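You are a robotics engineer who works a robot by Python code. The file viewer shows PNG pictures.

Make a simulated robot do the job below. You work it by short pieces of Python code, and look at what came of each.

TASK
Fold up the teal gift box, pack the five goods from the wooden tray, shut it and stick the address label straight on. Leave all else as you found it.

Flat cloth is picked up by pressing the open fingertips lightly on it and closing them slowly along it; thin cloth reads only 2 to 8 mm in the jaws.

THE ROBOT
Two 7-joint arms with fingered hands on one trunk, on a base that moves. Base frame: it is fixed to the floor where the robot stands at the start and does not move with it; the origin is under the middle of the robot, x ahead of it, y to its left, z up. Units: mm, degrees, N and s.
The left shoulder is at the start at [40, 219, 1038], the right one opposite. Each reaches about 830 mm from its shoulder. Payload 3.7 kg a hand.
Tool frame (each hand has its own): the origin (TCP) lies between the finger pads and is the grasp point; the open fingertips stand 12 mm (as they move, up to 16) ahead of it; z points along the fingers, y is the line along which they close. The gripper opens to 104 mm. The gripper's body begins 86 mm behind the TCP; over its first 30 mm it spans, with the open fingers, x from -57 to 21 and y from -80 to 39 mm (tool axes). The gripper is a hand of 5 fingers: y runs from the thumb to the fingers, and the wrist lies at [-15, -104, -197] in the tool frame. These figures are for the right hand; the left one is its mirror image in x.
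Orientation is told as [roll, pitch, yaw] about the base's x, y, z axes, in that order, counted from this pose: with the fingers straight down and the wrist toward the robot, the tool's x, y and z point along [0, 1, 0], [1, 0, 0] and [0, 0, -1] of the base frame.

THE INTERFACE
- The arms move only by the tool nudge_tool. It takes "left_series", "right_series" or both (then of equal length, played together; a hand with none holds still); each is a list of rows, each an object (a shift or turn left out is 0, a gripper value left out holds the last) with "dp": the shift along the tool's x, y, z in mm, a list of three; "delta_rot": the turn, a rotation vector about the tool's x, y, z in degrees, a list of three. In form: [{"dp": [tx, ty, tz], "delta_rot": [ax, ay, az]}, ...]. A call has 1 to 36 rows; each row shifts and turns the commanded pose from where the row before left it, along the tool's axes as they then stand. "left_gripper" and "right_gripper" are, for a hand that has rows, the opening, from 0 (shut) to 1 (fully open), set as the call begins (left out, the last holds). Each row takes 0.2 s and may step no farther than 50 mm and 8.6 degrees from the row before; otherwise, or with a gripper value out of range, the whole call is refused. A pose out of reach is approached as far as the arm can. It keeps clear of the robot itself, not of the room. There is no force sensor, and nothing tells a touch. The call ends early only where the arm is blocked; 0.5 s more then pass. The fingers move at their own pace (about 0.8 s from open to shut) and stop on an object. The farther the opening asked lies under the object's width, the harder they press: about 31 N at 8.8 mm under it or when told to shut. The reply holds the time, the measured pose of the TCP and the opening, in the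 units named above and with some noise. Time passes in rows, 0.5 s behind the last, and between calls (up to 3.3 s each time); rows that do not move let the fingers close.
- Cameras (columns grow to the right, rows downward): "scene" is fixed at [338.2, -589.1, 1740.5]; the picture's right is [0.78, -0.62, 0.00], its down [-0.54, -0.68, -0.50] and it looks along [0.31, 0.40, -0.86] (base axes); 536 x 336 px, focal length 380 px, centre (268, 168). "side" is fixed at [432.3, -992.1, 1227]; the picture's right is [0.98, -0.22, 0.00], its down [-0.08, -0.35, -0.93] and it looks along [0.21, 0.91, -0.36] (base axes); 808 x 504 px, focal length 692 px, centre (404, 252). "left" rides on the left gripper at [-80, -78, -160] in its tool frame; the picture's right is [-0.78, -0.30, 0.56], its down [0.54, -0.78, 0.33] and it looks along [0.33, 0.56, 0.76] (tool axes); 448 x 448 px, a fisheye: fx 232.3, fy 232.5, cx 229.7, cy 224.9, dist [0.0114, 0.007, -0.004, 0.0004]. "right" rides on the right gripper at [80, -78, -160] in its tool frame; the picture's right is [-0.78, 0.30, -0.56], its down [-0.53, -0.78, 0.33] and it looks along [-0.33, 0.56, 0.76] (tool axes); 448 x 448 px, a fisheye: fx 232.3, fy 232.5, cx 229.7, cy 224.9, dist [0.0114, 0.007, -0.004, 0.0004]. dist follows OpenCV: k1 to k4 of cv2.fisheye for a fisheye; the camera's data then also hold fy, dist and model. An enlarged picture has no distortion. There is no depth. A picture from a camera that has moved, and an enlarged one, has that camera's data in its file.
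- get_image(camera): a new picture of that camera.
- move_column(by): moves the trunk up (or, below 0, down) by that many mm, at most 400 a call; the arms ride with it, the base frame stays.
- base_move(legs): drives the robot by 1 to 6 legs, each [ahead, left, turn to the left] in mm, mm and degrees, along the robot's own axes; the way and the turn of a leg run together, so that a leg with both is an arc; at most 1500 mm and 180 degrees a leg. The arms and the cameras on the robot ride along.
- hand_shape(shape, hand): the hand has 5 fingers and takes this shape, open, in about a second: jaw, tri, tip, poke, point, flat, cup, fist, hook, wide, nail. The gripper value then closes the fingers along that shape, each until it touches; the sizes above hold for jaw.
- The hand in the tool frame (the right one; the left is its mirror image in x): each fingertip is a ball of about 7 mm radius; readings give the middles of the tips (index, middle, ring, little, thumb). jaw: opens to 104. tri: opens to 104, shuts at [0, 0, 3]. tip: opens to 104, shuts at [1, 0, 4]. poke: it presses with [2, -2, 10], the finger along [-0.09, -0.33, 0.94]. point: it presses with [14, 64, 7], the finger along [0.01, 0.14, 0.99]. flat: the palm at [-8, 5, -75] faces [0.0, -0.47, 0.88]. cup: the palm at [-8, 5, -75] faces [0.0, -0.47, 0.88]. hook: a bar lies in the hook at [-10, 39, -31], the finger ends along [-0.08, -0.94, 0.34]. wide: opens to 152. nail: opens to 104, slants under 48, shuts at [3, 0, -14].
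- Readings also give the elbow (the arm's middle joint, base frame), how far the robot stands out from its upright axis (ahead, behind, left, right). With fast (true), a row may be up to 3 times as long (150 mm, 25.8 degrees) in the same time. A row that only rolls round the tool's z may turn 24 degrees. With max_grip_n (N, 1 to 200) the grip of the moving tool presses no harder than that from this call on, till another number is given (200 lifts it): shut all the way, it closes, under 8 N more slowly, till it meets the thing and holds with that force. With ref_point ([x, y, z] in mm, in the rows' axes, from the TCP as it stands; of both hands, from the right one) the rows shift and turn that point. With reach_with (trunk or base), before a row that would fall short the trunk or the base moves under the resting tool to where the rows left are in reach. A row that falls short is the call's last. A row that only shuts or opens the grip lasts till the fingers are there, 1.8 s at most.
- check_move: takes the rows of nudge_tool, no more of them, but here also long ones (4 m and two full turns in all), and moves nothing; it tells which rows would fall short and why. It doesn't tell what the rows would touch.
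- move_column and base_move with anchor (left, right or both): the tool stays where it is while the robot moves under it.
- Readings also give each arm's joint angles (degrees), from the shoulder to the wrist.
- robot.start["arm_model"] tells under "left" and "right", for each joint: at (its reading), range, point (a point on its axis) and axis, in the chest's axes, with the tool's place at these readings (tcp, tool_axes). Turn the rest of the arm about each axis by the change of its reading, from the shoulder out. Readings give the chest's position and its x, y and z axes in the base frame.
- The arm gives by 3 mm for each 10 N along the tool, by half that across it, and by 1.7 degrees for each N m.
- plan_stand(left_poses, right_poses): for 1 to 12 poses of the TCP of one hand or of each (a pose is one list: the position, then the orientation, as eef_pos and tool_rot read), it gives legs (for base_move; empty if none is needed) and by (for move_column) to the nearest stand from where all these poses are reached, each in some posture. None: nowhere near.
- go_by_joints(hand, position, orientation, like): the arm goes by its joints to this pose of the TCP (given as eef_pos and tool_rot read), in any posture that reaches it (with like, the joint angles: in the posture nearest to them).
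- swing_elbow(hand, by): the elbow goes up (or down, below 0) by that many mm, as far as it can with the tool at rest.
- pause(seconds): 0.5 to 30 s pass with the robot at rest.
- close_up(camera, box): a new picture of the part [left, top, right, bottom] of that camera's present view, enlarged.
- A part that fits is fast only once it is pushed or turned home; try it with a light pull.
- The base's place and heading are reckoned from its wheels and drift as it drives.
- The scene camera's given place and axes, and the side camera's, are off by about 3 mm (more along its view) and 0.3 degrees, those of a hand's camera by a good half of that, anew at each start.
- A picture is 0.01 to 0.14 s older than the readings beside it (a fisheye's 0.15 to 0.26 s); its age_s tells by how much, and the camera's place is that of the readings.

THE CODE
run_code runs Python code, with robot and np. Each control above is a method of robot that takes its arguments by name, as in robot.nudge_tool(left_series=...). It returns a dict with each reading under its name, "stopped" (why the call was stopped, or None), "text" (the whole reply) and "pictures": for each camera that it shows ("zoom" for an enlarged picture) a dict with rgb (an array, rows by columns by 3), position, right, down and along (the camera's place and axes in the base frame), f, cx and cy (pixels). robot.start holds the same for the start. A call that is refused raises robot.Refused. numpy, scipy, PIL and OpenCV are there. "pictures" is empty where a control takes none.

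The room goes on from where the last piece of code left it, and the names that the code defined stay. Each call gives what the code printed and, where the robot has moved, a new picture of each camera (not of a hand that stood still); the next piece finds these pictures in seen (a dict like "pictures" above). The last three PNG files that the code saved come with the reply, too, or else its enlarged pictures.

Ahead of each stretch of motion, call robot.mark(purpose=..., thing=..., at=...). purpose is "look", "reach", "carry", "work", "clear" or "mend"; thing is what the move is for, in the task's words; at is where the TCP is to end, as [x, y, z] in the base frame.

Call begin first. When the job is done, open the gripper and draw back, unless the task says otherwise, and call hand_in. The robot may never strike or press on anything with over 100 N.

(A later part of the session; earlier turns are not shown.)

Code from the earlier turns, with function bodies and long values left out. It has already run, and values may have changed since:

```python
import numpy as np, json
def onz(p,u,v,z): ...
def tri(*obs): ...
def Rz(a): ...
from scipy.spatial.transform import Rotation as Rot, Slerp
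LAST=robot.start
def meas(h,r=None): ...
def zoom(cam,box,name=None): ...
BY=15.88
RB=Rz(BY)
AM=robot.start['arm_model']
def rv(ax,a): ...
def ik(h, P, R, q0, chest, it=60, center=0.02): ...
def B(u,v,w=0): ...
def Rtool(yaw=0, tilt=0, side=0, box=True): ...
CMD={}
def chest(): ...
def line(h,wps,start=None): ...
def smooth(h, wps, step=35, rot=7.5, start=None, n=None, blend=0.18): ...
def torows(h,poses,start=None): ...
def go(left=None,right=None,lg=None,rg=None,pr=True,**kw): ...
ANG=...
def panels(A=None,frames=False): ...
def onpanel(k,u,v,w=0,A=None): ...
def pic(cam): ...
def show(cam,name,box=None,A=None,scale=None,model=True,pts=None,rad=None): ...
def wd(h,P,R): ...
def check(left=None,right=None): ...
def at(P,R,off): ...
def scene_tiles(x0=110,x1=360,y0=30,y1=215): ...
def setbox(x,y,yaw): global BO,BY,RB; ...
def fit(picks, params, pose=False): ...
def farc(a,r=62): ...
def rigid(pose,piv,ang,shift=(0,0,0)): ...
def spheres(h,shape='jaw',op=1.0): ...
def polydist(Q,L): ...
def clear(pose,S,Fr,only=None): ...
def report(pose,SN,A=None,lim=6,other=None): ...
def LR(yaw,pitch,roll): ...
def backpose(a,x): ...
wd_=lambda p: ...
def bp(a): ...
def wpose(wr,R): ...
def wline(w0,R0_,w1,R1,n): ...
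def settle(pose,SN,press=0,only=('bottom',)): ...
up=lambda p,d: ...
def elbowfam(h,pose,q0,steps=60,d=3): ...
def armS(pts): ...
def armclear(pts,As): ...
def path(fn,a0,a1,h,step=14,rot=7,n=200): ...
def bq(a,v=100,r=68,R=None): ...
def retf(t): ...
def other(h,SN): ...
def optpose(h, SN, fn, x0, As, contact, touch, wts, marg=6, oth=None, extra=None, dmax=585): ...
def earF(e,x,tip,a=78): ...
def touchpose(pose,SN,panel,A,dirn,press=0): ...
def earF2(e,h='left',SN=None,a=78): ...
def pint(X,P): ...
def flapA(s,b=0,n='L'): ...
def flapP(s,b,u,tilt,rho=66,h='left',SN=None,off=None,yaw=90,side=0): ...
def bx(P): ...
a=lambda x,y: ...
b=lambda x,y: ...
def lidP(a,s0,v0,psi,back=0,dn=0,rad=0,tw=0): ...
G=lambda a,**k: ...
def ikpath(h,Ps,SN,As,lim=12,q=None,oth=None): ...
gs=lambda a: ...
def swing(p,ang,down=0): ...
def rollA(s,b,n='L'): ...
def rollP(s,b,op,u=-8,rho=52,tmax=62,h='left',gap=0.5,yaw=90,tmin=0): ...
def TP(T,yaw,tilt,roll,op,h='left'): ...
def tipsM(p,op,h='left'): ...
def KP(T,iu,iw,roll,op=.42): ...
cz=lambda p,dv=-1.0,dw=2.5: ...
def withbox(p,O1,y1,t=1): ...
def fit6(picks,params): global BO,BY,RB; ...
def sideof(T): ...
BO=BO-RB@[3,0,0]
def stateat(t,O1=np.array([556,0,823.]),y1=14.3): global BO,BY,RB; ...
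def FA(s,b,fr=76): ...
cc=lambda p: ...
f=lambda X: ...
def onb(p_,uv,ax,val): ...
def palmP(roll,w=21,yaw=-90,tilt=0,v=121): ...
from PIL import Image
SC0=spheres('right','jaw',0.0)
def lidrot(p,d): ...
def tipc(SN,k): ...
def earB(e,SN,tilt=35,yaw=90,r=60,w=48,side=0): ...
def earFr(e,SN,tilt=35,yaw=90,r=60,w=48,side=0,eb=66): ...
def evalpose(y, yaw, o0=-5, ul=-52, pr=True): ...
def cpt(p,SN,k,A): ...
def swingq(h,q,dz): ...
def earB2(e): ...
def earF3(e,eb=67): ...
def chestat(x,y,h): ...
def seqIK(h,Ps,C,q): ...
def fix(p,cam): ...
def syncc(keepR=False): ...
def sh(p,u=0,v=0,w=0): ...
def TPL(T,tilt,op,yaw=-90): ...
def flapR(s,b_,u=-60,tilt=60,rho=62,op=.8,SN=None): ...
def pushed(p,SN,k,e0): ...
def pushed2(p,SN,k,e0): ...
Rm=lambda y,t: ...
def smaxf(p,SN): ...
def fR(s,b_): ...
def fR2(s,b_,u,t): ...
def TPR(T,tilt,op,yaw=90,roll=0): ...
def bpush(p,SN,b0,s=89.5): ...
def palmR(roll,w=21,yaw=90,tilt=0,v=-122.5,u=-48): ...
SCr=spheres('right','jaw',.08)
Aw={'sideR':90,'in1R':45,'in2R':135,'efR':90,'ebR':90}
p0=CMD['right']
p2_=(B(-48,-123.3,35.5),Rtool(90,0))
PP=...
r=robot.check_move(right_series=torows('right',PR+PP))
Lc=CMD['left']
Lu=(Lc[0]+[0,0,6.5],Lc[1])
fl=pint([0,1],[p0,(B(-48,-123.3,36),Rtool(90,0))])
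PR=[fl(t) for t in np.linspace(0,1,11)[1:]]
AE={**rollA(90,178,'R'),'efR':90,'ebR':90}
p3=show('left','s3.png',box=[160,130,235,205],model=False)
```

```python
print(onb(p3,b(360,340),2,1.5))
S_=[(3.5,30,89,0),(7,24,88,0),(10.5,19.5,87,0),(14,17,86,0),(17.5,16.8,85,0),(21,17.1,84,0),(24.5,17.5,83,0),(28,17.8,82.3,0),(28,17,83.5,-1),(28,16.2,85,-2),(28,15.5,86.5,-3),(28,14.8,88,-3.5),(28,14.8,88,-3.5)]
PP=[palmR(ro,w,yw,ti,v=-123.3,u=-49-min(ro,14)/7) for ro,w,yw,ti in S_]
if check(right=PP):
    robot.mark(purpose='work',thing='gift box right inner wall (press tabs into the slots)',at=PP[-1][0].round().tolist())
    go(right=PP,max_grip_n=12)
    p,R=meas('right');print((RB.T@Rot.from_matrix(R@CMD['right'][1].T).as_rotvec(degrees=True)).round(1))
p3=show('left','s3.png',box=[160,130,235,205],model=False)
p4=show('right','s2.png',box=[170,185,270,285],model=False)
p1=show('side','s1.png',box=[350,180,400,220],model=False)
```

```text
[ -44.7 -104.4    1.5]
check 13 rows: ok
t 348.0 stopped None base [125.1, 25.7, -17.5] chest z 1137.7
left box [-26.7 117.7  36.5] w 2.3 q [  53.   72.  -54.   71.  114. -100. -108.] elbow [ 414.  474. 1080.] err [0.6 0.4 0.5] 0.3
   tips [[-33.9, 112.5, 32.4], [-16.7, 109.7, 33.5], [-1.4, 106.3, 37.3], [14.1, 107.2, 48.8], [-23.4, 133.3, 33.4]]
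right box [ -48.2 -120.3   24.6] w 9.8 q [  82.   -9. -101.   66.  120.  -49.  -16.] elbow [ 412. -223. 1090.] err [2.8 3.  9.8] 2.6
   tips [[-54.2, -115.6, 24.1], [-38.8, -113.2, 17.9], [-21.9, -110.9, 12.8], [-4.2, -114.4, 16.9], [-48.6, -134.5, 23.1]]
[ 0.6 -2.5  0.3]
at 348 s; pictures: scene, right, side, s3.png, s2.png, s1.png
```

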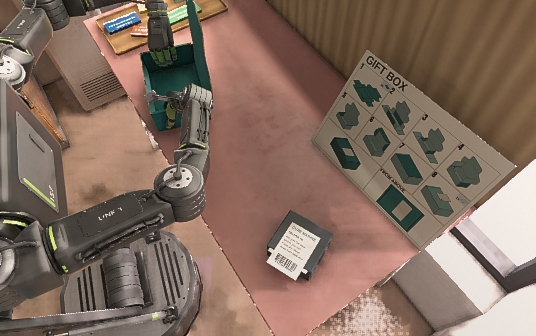

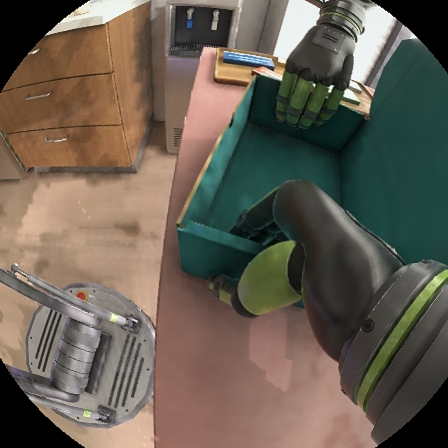

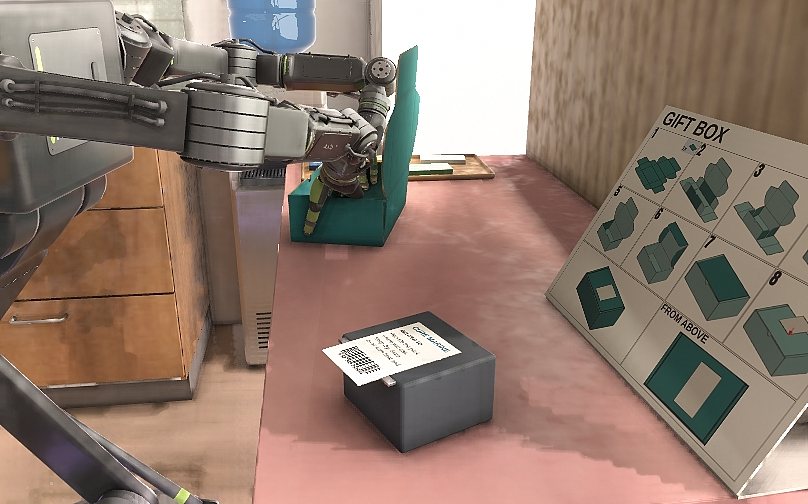

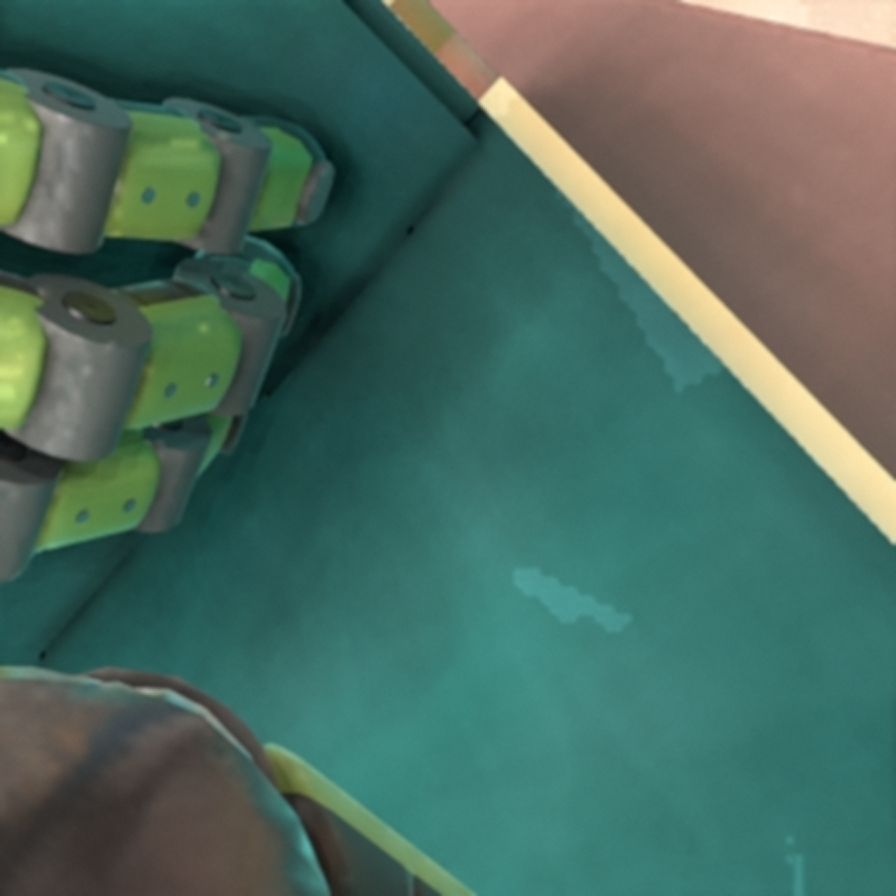

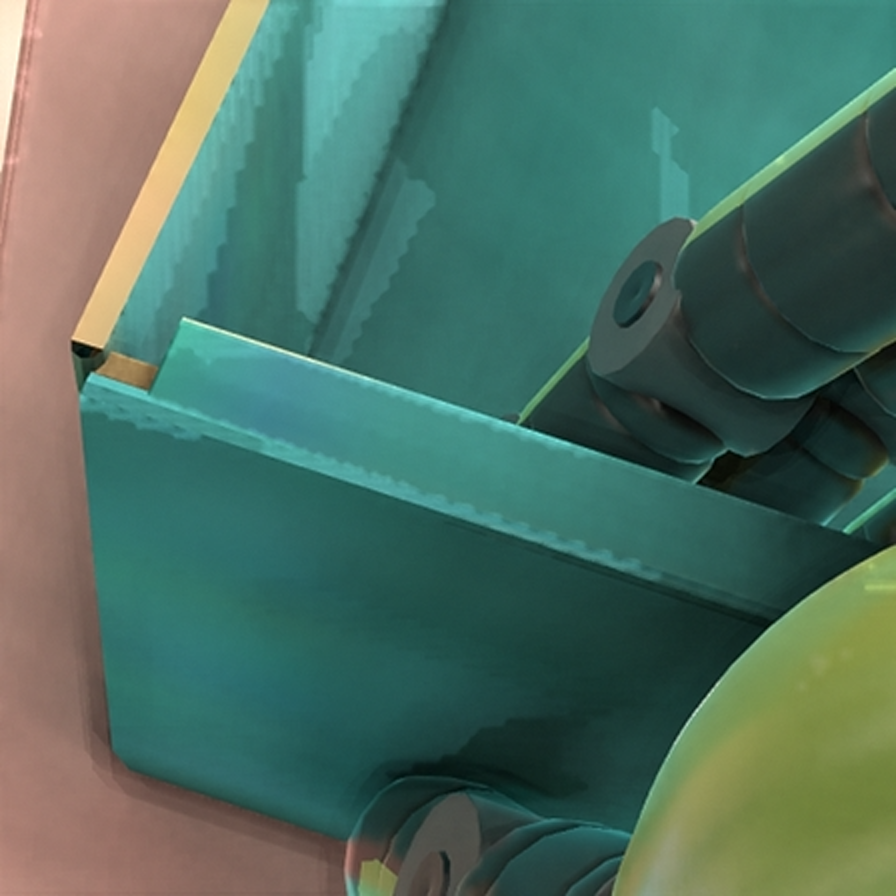

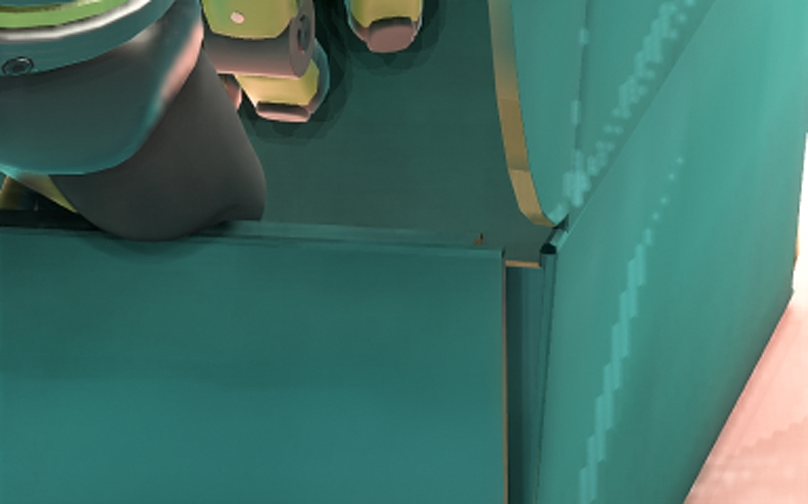

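```python
PP=[palmR(ro,w,yw,ti,v=v,u=-50) for ro,w,yw,ti,v in((27,23,88.5,-3,-123),(22,28,89,-2,-123),(15,34,89.5,-1,-123),(7,42,90,0,-123),(0,52,90,0,-123))]
robot.mark(purpose='clear',thing='gift box right side wall (check that it holds)',at=PP[-1][0].round().tolist())
go(right=PP,rg=.28,max_grip_n=200)
p3=show('left','s3.png',box=[110,110,240,240],model=False)
p4=show('right','s2.png',box=[160,170,300,310],model=False)
p1=show('side','s1.png',box=[280,170,410,255],model=False)
```

```text
t 350.3 stopped None base [125.1, 25.8, -17.5] chest z 1131.8
left box [-25.9 118.1  36.7] w 1.8 q [  53.   72.  -54.   71.  115. -100. -108.] elbow [ 412.  474. 1075.] err [1.4 0.8 0.7] 0.3
   tips [[-33.2, 112.9, 32.6], [-16.1, 110.3, 32.5], [-1.3, 105.5, 37.4], [15.0, 107.6, 48.9], [-23.1, 131.7, 33.7]]
right box [ -49.8 -124.5   50.7] w 28.5 q [ 84.  -4. -95.  90.  78. -49.  10.] elbow [ 405. -252. 1098.] err [ 0.2 -1.5 -1.3] 0.4
   tips [[-56.1, -102.4, 47.1], [-38.7, -102.0, 46.7], [-21.7, -102.5, 50.9], [-6.7, -101.2, 62.9], [-49.8, -146.7, 47.3]]
at 350 s; pictures: scene, right, side, s3.png, s2.png, s1.png
```

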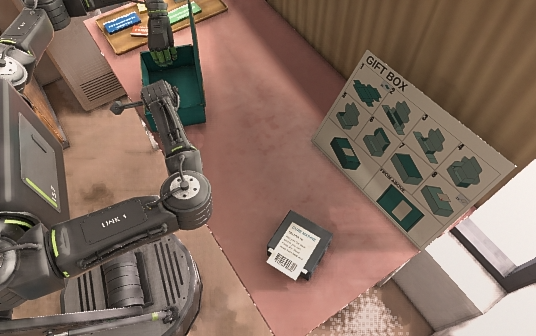

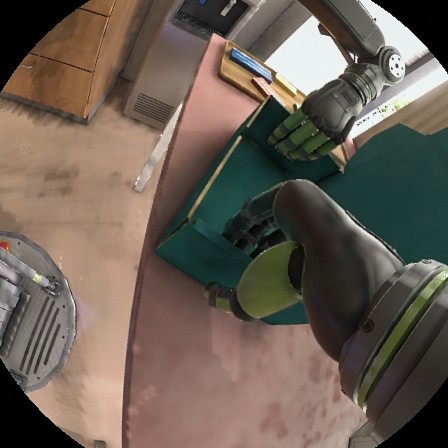

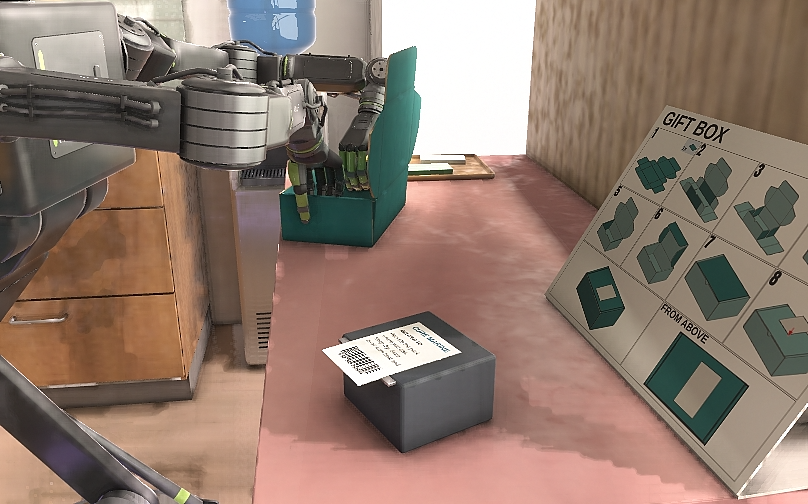

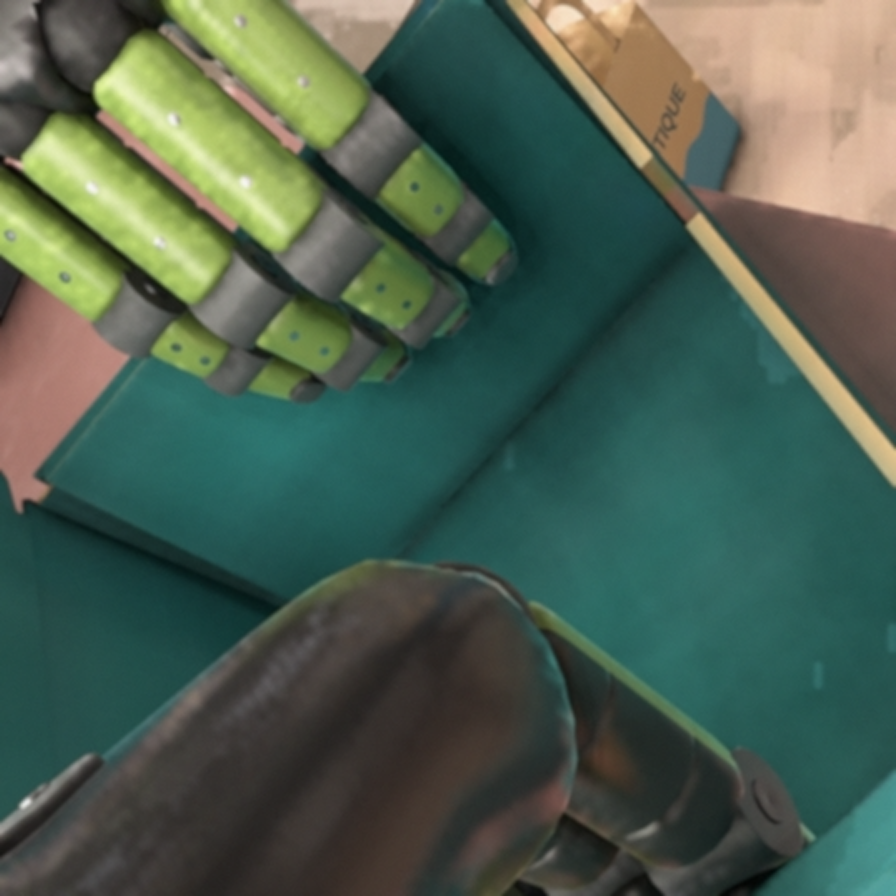

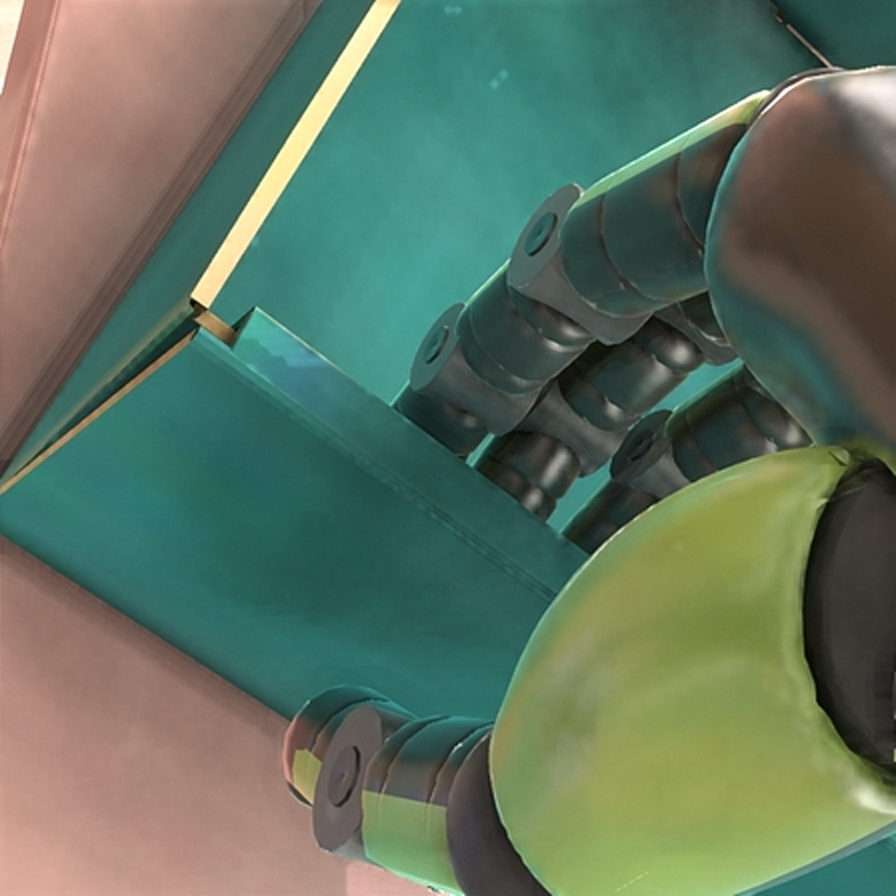

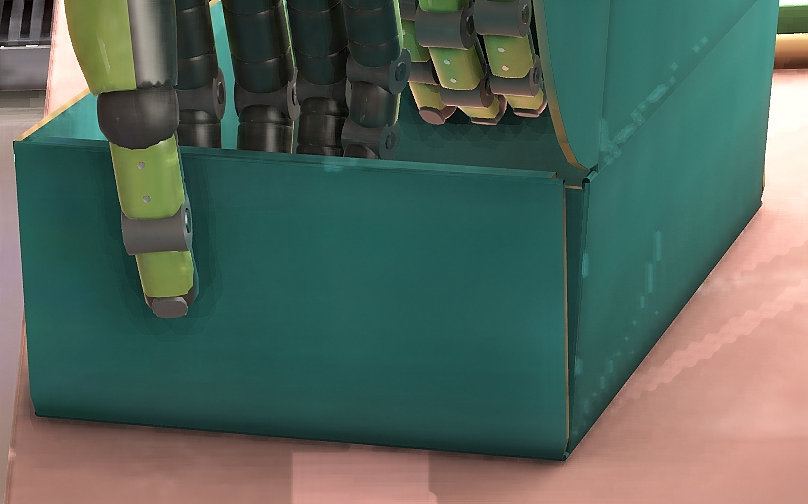

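```python
ANG.update(sideR=90,in1R=85,in2R=95,efR=90,ebR=90,front=87,back=87,lid=-3)
p2=zoom('scene',[125,30,225,135]);Image.fromarray(p2['rgb']).resize((804,504),Image.LANCZOS).save('s2.png')
pg=zoom('scene',[95,0,235,60]);Image.fromarray(pg['rgb']).resize((1072,672),Image.LANCZOS).save('s3.png')
ps=zoom('side',[395,140,505,190]);Image.fromarray(ps['rgb']).save('s1.png')
print(onb(p1,(566,460),2,-3),onb(p1,(37,415),2,-3),onb(p1,(762,204),2,-3))
```

```text
[  60.9 -130.1   -3. ] [ -98.3 -118.1   -3. ] [ 79.1 124.1  -3. ]
at 350 s; pictures: s2.png, s3.png, s1.png
```

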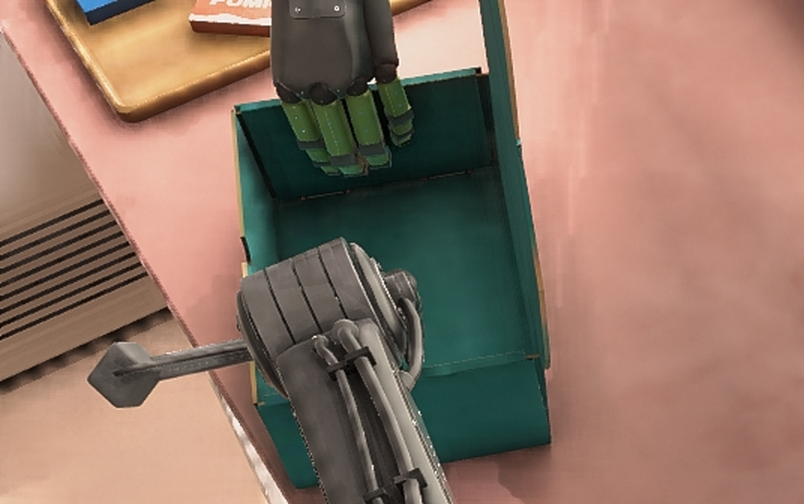

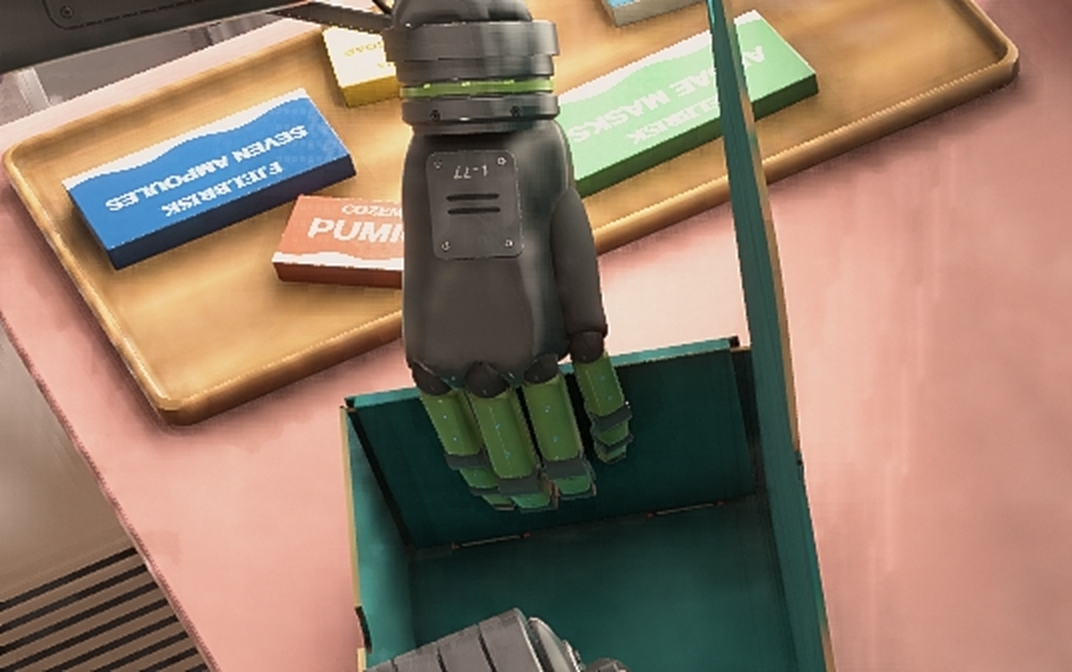

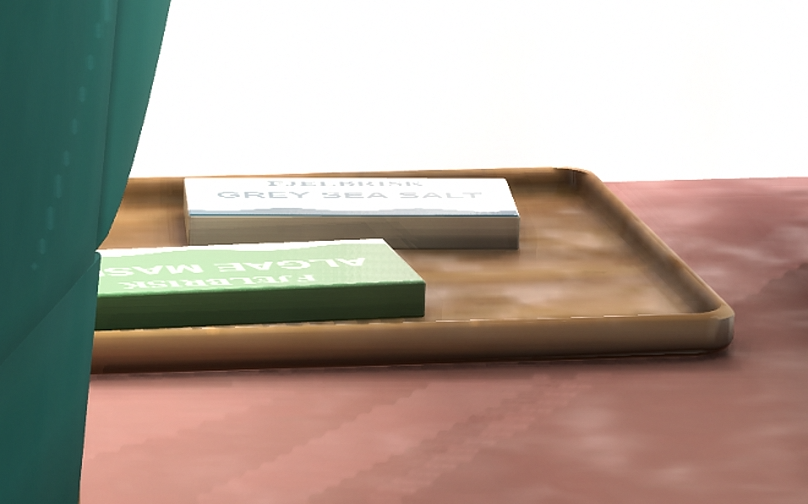

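```python
h2=lambda x,y:(x/2,y/2)
for n,s1,s2 in(('green nr top',(817,76),(425,282)),('green nr bot',(816,96),(425,317)),('green fr top',(757,11),(384,239)),('white nl bot',(616,26),(190,246)),('tray corner top',(1016,55),(733,316))):
    print(n,tri((pg,*h2(*s1)),(ps,*s2)))
fit([(p1,(566,460),'sideR',(80,-125,-3)),(p1,(37,415),'sideR',(-80,-125,-3)),(p1,(566,180),'sideR',(80,-206.5,-3)),(p2,a(551,443),'sideR',(80,-125,-3)),(p2,a(234,105),'sideL',(-80,206.5,-3)),(p2,a(478,67),'sideL',(80,206.5,-3)),(p1,(14,141),'front',(-160,-123,-1.5)),(p1,(586,180),'back',(160,-123,-1.5))],['front','back'],pose=True)
pa=pic('scene');Image.fromarray(pa['rgb'][:200,:200]).resize((800,800),Image.LANCZOS).save('s1.png')
pb=zoom('side',[100,0,340,420]);Image.fromarray(pb['rgb']).save('s2.png')
pr=pic('right');Image.fromarray(pr['rgb']).resize((896,896),Image.LANCZOS).save('s3.png')
```

```text
green nr top (array([888.5, 510.1, 837.5]), [0.0, 0.0])
green nr bot (array([888.7, 513.2, 825.1]), [1.1, 1.1])
green fr top (array([892.3, 569.2, 837.2]), [0.2, 0.2])
white nl bot (array([839.2, 616.8, 826.1]), [0.0, 0.0])
tray corner top (array([976. , 470. , 831.9]), [0.4, 0.4])
{'front': 87.3, 'back': 85.4} [604.6 233.7 823. ] -25.43 res [0.7 0.7 0.7 0.9 0.7 0.7 0.  0.3]
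at 350 s; pictures: s1.png, s2.png, s3.png
```

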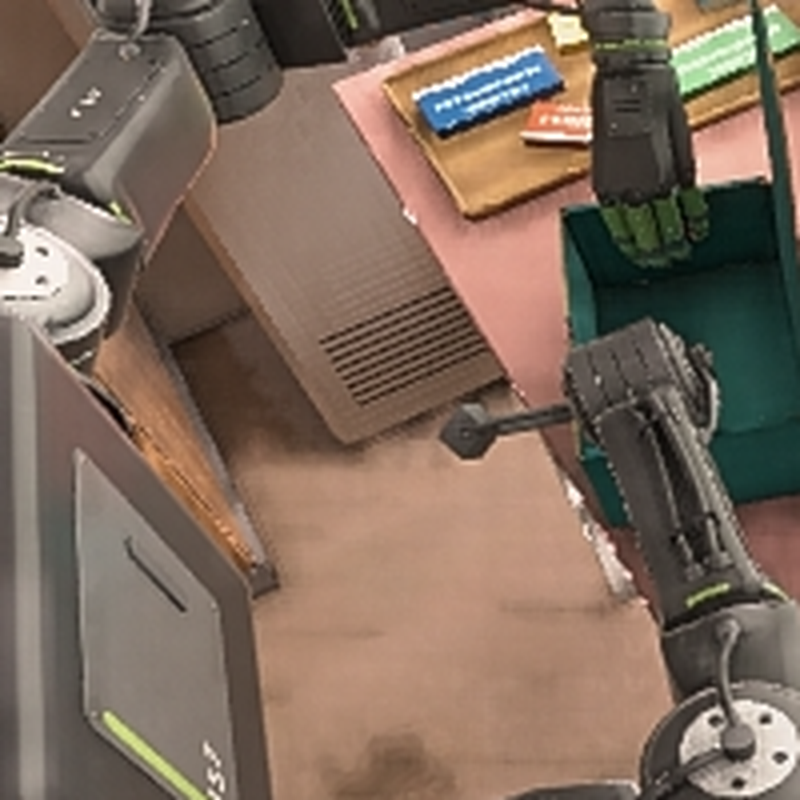

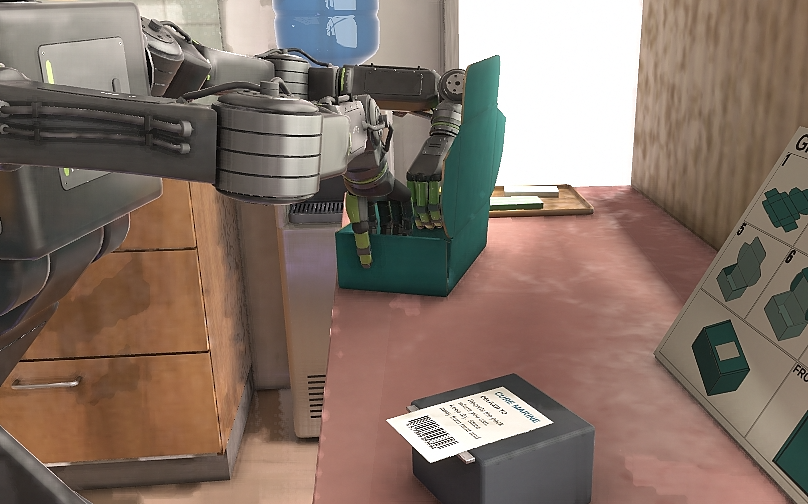

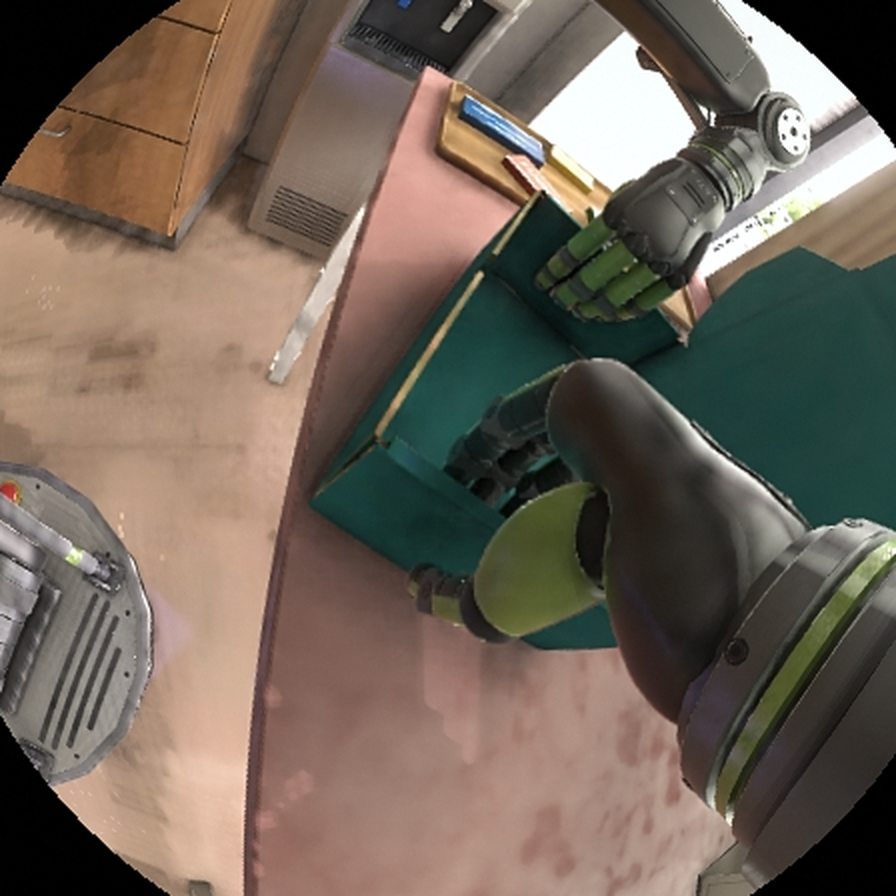

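```python
q4=lambda x,y:(x/4,y/4)
for n,uv in(('cabinet corner',(275,592)),('cooler fl',(343,443)),('cooler fr',(505,380)),('table leg',(625,598))):print(n,onz(pa,*q4(*uv),0).round())
for n,uv in(('cabinet',(176,250)),('cooler',(249,232)),('leg',(277,382))):print(n,onz(pr,*b(*uv),0).round())
ZT=837.5
def rect(P,name):
    P=np.array(P)[:,:2];print(name,P.round(1).tolist(),'sides',[round(float(np.linalg.norm(P[i]-P[(i+1)%len(P)])),1) for i in range(len(P))],'dirs',[round(float(np.degrees(np.arctan2(*(P[(i+1)%len(P)]-P[i])[::-1]))),1) for i in range(len(P))])
rect([onz(pg,*h2(*uv),ZT) for uv in((108,250),(351,153),(304,88),(64,182))],'blue')
print('blue bottoms',[onz(pg,*h2(*uv),824.5).round(1) for uv in((117,269),(356,174))])
rect([onz(pg,*h2(*uv),ZT) for uv in((273,263),(403,270),(400,201),(300,196))],'orange part');print(onz(pg,*h2(281,281),824.5).round(1))
rect([onz(pg,*h2(*uv),ZT) for uv in((341,88),(398,72),(385,18),(320,31))],'yellow part');print(onz(pg,*h2(350,107),824.5).round(1))
rect([onz(ps,*uv,ZT) for uv in((190,216),(519,216),(505,178),(183,178))],'white');print([onz(ps,*uv,824.5).round(1) for uv in((190,246),(519,249))])
rect([onz(pg,*h2(*uv),ZT) for uv in((576,178),(817,76),(757,11),(560,95))],'green part')
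rect([onz(pg,*h2(*uv),832) for uv in((168,410),(1016,55),(5,158))],'tray')
print(onz(ps,567,168,832))
p0s=robot.start['pictures']['scene'];print(p0s['rgb'].shape)
```

```text
cabinet corner [ 187. 1003.    0.]
cooler fl [ 372. 1188.    0.]
cooler fr [ 614. 1149.    0.]
table leg [559. 695.   0.]
cabinet [ 190. 1012.    0.]
cooler [ 370. 1166.    0.]
leg [568. 693.   0.]
blue [[568.6, 610.2], [687.8, 600.0], [692.9, 655.3], [573.6, 665.3]] sides [119.6, 55.5, 119.7, 55.4] dirs [-4.9, 84.7, 175.2, -95.2]
blue bottoms [array([569.3, 613. , 824.5]), array([687.4, 602.3, 824.5])]
orange part [[623.4, 555.4], [667.3, 514.3], [689.2, 556.2], [654.8, 588.2]] sides [60.1, 47.3, 47.0, 45.4] dirs [-43.0, 62.4, 137.2, -133.7]
[624.6 558.6 824.5]
yellow part [[706.7, 644.3], [733.7, 637.6], [748.6, 677.1], [719.2, 688.1]] sides [27.8, 42.2, 31.4, 45.6] dirs [-13.8, 69.3, 159.5, -106.0]
[708.6 646.8 824.5]
white [[837.9, 611.8], [944.4, 589.5], [956.5, 643.8], [849.1, 666.2]] sides [108.8, 55.6, 109.8, 55.6] dirs [-11.8, 77.4, 168.2, -101.6]
[array([840.9, 623.3, 824.5]), array([947.2, 596.7, 824.5])]
green part [[761.0, 519.2], [888.5, 510.1], [892.4, 568.8], [785.5, 574.7]] sides [127.8, 58.9, 107.0, 60.7] dirs [-4.1, 86.2, 176.8, -113.8]
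tray [[543.7, 506.3], [975.4, 469.8], [560.9, 705.8]] sides [433.2, 476.9, 200.2] dirs [-4.8, 150.3, -94.9]
[989.74438579 677.10926566 832.        ]
(336, 536, 3)
at 350 s; pictures: none, as the robot has not moved
```

```python
ANG.update(lid=-2,dustR=0,dustL=0)
O0,Y0=BO.copy(),BY;O1=BO+[45,0,0];Y1=BY
def dustBeak(a_,h='right',SN=SC0,yaw=72,tilt=38,s=92,d=54):
    sg=1 if h=='left' else -1;k='dustL' if sg>0 else 'dustR';A={k:a_};R=Rtool(-sg*yaw,tilt)
    P=onpanel(k,160+s,sg*(114.5+d),-11,A);n=panels(A,True)[k][0][:3,2]
    return touchpose(at(P,R,tipc(SN,'i')),SN,k,A,n)
setbox(O1[0],O1[1],Y1)
Ds=[0,15,30,45,60,75,92]
Pd=[dustBeak(x,s=80) for x in Ds]
q=ikpath('right',Pd,SC0,[{'dustR':x} for x in Ds],10)
def cpt2(p,SN,k,A):
    Fr=panels(A,True);d=clear(p,SN[0],Fr,[k])[k];i=d.argmin();P=p[0]+p[1]@SN[0][i,:3];M=Fr[k][0];Q=(P-M[:3,3])@M[:3,:3];return SN[1][i],round(abs(Q[0])-160),round(abs(Q[1])-114.5)
print([cpt2(p,SC0,'dustR',{'dustR':x}) for p,x in zip(Pd,Ds)])
pre=sh(Pd[0],30,-50,0);mid=(B(20,-255,150),Rtool(80,25))
setbox(O0[0],O0[1],Y0)
pc=CMD['right']
PR=line('right',[(B(-50,-123,104),pc[1],26)])
PR+=smooth('right',[(B(-35,-175,128),Rtool(88,8)),mid,pre],step=30,start=PR[-1])
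Lc=CMD['left'];N=6;tt=[0,0]+list((1-np.cos(np.linspace(0,np.pi,N+1)[1:]))/2)
PL=[withbox(Lc,O1,Y1,t) for t in tt]
S28=spheres('right','jaw',.28);q=np.array(LAST['right_joint angles'],float)
for i,p in enumerate(PR):
    t=tt[min(i,len(tt)-1)];O=O0+(O1-O0)*t;setbox(O[0],O[1],Y0)
    q,e,pts=ik('right',*p,q,chest());print(i,bx(p[0]),wd('right',*p),round(e),pts[3].round(),report(p,S28,None,14),armclear(pts,[{}]))
setbox(O0[0],O0[1],Y0)
check(left=PL,right=PR+Pd)
```

```text
0 [ 117. -178.  155.] 460 [ 71  17 -76  90  59 -23  13] 0 [ 355 -352 1038] i0/dustR:0 i1/dustR:0 i2/dustR:6 t2/dustR:8 ('table', 143)
1 [ 101. -181.  157.] 445 [ 68  18 -73  94  54 -27  16] 0 [ 348 -353 1024] i0/dustR:2 i1/dustR:0 i2/dustR:5 itip/dustR:8 ('table', 170)
2 [  84. -178.  159.] 432 [ 66  17 -71  98  49 -30  19] 0 [ 345 -349 1011] i0/dustR:4 i1/dustR:-0 i2/dustR:3 itip/dustR:6 ('table', 162)
3 [  69. -171.  161.] 424 [ 64  16 -69 100  45 -33  21] 0 [ 345 -341 1002] i0/dustR:6 i1/dustR:-0 i2/dustR:1 itip/dustR:4 ('table', 170)
4 [  57. -161.  162.] 421 [ 63  14 -68 101  42 -35  23] 0 [ 348 -330  996] i0/dustR:9 i1/dustR:0 i2/dustR:-0 itip/dustR:2 m1/dustR:6 m2/dustR:9 ('table', 167)
5 [  49. -148.  163.] 423 [ 62  11 -69 100  39 -37  25] 0 [ 353 -318  993] i1/dustR:1 i2/dustR:0 itip/dustR:1 m1/dustR:2 m2/dustR:5 ('table', 149)
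6 [  44. -134.  164.] 428 [ 63   9 -69  99  37 -37  27] 0 [ 359 -306  994] i1/dustR:4 i2/dustR:3 itip/dustR:3 m1/dustR:0 m2/dustR:2 mtip/dustR:8 ('table', 99)
[('i0', 133, 68), ('i1', 121, 61), ('i1', 121, 63), ('i1', 121, 64), ('i2', 97, 57), ('i2', 97, 57), ('m1', 130, 41)]
0 [ -38. -125.   69.] 458.0 0 [ 405. -245. 1072.] i2/efR:12 itip/efR:10 mtip/efR:11 rtip/efR:13 itip/sideR:13 mtip/sideR:14 ttip/sideR:12 i1/stripR:14 i2/stripR:10 itip/stripR:13 l2/stripR:14 ltip/stripR:12 mtip/stripR:14 rtip/stripR:13 i1/inR:14 i2/inR:9 itip/inR:7 l2/inR:14 ltip/inR:12 m2/inR:14 mtip/inR:8 rtip/inR:10 ('dustR', 106)
1 [ -44. -124.   87.] 453.0 0 [ 407. -242. 1078.] itip/efR:12 mtip/efR:13 itip/sideR:14 ttip/sideR:12 i2/stripR:12 itip/stripR:8 mtip/stripR:9 rtip/stripR:12 ttip/stripR:12 i2/inR:12 itip/inR:8 mtip/inR:9 rtip/inR:12 ('dustR', 116)
2 [ -53. -124.  104.] 450.0 0 [ 409. -240. 1089.]  ('dustR', 130)
3 [ -56. -154.  117.] 417.0 0 [ 400. -277. 1088.]  ('dustR', 160)
4 [ -57. -182.  127.] 391.0 0 [ 388. -310. 1082.]  ('table', 187)
5 [ -52. -208.  134.] 371.0 0 [ 372. -340. 1071.]  ('table', 176)
6 [ -37. -230.  141.] 363.0 0 [ 352. -367. 1060.]  ('table', 165)
7 [ -12. -246.  146.] 363.0 0 [ 333. -387. 1048.]  ('table', 200)
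8 [  13. -254.  149.] 370.0 0 [ 319. -397. 1036.]  ('table', 200)
9 [  36. -255.  151.] 380.0 0 [ 313. -399. 1026.]  ('table', 200)
10 [  61. -253.  153.] 395.0 0 [ 311. -397. 1018.]  ('table', 188)
11 [  88. -249.  154.] 414.0 0 [ 313. -391. 1011.]  ('table', 181)
12 [ 117. -240.  155.] 437.0 0 [ 319. -381. 1005.]  ('table', 174)
13 [ 147. -228.  155.] 462.0 0 [ 328. -366. 1001.]  ('table', 153)
check 21 rows: ok
at 350 s; pictures: scene, side
```

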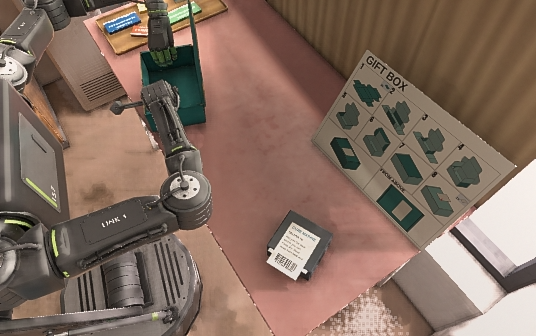

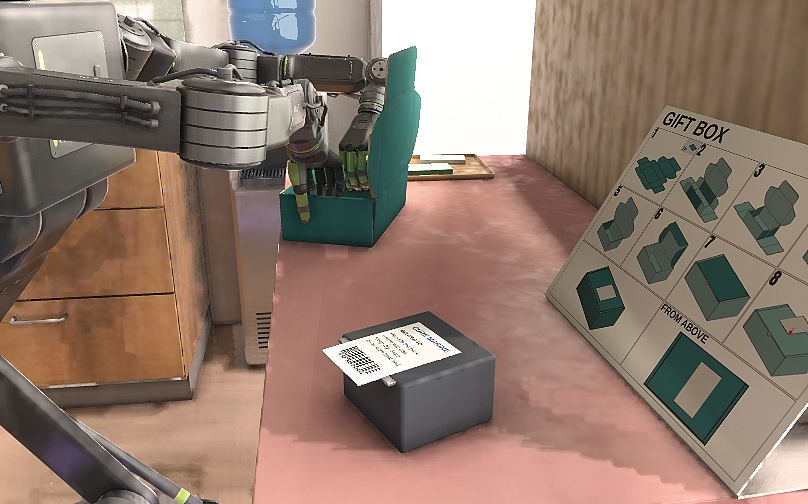

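```python
setbox(O1[0],O1[1],Y1)
def dB(x,h='right',SN=SC0): return dustBeak(x,h,SN,yaw=np.interp(x,[0,25,70,92],[106,100,78,72]),tilt=50,s=np.interp(x,[0,40,92],[60,62,80]),d=np.interp(x,[0,92],[58,54]))
Pd=[dB(x) for x in Ds]
q=ikpath('right',Pd,SC0,[{'dustR':x} for x in Ds],10)
print([cpt2(p,SC0,'dustR',{'dustR':x}) for p,x in zip(Pd,Ds)])
pre=sh(Pd[0],30,-50,4);mid=(B(20,-255,138),Rtool(95,30))
setbox(O0[0],O0[1],Y0)
PR=line('right',[(B(-50,-123,104),pc[1],26)])
PR+=smooth('right',[(B(-35,-175,125),Rtool(91,9)),mid,pre],step=32,start=PR[-1])
tt=[0,0,0]+list((1-np.cos(np.linspace(0,np.pi,7)[1:]))/2);PL=[withbox(Lc,O1,Y1,t) for t in tt]
q=np.array(LAST['right_joint angles'],float)
for i,p in enumerate(PR):
    t=tt[min(i,len(tt)-1)];O=O0+(O1-O0)*t;setbox(O[0],O[1],Y0)
    q,e,pts=ik('right',*p,q,chest());print(i,bx(p[0]),wd('right',*p),round(e),pts[3].round(),report(p,S28,None,14) if i>1 else '',armclear(pts,[{}]))
setbox(O0[0],O0[1],Y0)
check(left=PL,right=PR+Pd)
```

```text
0 [ 113. -178.  135.] 571 [ 57  -3 -36  49 111 -70 -78] 0 [ 367 -244  972] i0/dustR:6 i1/dustR:0 i2/dustR:1 itip/dustR:4 ('table', 77)
1 [  95. -179.  137.] 542 [ 51   0 -37  63 107 -63 -71] 0 [ 346 -256  946] i0/dustR:8 i1/dustR:0 i2/dustR:-0 itip/dustR:2 ('table', 96)
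2 [  80. -175.  140.] 512 [ 47   3 -39  74 102 -54 -63] 0 [ 328 -266  928] i1/dustR:1 i2/dustR:0 itip/dustR:1 ('table', 83)
3 [  66. -168.  144.] 477 [ 44   6 -45  85  94 -42 -51] 0 [ 313 -281  917] i1/dustR:2 i2/dustR:0 itip/dustR:-0 m1/dustR:9 m2/dustR:9 ('table', 95)
4 [  55. -158.  150.] 449 [ 46  10 -53  93  78 -29 -31] 0 [ 311 -299  923] i1/dustR:3 i2/dustR:0 itip/dustR:-0 m1/dustR:8 m2/dustR:7 ('table', 102)
5 [  48. -146.  156.] 432 [ 48  10 -58  98  51 -25  -3] 0 [ 315 -300  928] i1/dustR:4 i2/dustR:1 itip/dustR:0 m1/dustR:6 m2/dustR:5 mtip/dustR:8 ('table', 107)
6 [  44. -131.  162.] 426 [ 47   7 -60  99  32 -28  14] 0 [ 320 -283  925] i1/dustR:6 i2/dustR:1 itip/dustR:-0 m1/dustR:4 m2/dustR:3 mtip/dustR:5 ('table', 108)
[('i1', 100, 73), ('i2', 77, 62), ('i2', 78, 62), ('itip', 64, 56), ('itip', 69, 55), ('itip', 74, 55), ('itip', 80, 54)]
0 [ -38. -125.   69.] 458.0 0 [ 405. -245. 1072.]  ('dustR', 106)
1 [ -44. -124.   87.] 453.0 0 [ 407. -242. 1078.]  ('dustR', 116)
2 [ -50. -123.  104.] 450.0 0 [ 409. -240. 1089.]  ('dustR', 127)
3 [ -47. -153.  117.] 416.0 0 [ 398. -282. 1084.]  ('dustR', 153)
4 [ -45. -181.  125.] 389.0 0 [ 382. -319. 1072.]  ('table', 177)
5 [ -36. -209.  130.] 377.0 0 [ 360. -353. 1054.]  ('table', 159)
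6 [ -19. -233.  134.] 381.0 0 [ 336. -378. 1036.]  ('table', 200)
7 [   3. -250.  137.] 396.0 0 [ 316. -388. 1013.]  ('table', 184)
8 [  25. -255.  138.] 419.0 0 [ 305. -377.  980.]  ('table', 158)
9 [  51. -254.  138.] 451.0 0 [ 306. -352.  955.]  ('table', 137)
10 [  80. -250.  138.] 489.0 0 [ 317. -325.  946.]  ('table', 125)
11 [ 111. -241.  139.] 532.0 0 [ 337. -296.  952.]  ('table', 106)
12 [ 143. -228.  139.] 579.0 0 [ 368. -263.  982.]  ('table', 87)
check 20 rows: ok
at 350 s; pictures: scene, side
```

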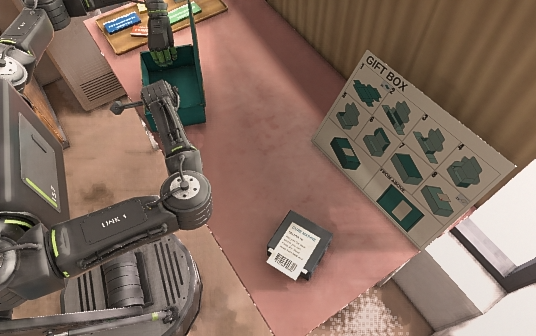

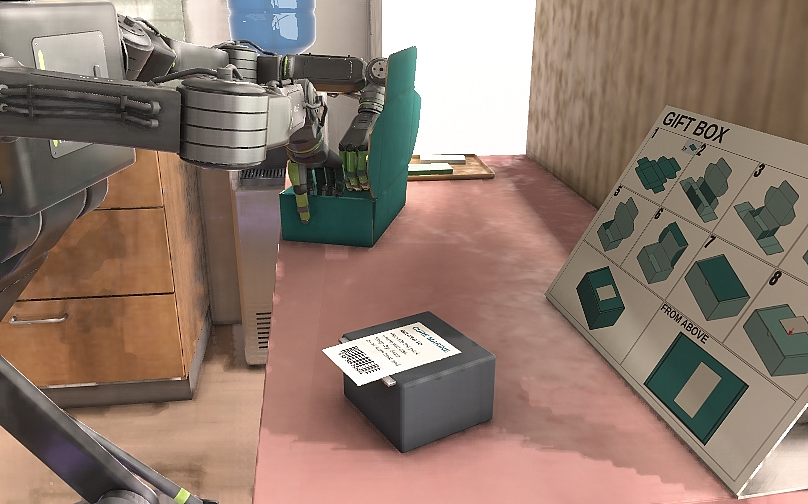

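```python
pre2=(pre[0]+RB@[-4,0,0],Rz(-5)@pre[1])
PR=line('right',[(B(-50,-123,104),pc[1],26)])
PR+=smooth('right',[(B(-35,-175,125),Rtool(91,9)),mid,pre2],step=32,start=PR[-1])
PL2=PL+[up(PL[-1],-3.5),up(PL[-1],-7)]
robot.mark(purpose='carry',thing='gift box (back from the table edge)',at=PL2[-1][0].round().tolist())
setbox(O1[0],O1[1],Y1)
go(left=PL2,right=PR,max_grip_n=200)
p2=show('scene','s2.png',box=[130,10,270,150])
p1=show('side','s1.png',box=[280,60,460,260])
p3=show('right','s3.png')
```

```text
t 354.0 stopped None base [125.1, 25.8, -17.5] chest z 1134.3
left box [-24.9 115.2  34.8] w 0.2 q [  61.   62.  -54.   54.  107. -106. -114.] elbow [ 453.  436. 1063.] err [ 1.4 -0.9  5.8] 0.3
   tips [[-31.4, 110.5, 30.5], [-15.5, 108.8, 30.7], [1.8, 106.9, 36.0], [16.1, 108.0, 46.4], [-24.7, 127.5, 32.8]]
right box [ 140.9 -227.6  137.5] w 28.5 q [ 61.   9. -53.  55. 132. -60. -81.] elbow [ 352. -314.  989.] err [ 2.1  0.6 -1.1] 0.1
   tips [[131.5, -211.9, 152.0], [148.5, -208.1, 151.9], [165.9, -208.4, 154.3], [182.2, -213.7, 163.0], [143.1, -239.3, 118.4]]
at 354 s; pictures: scene, right, left, side, s2.png, s1.png, s3.png
```

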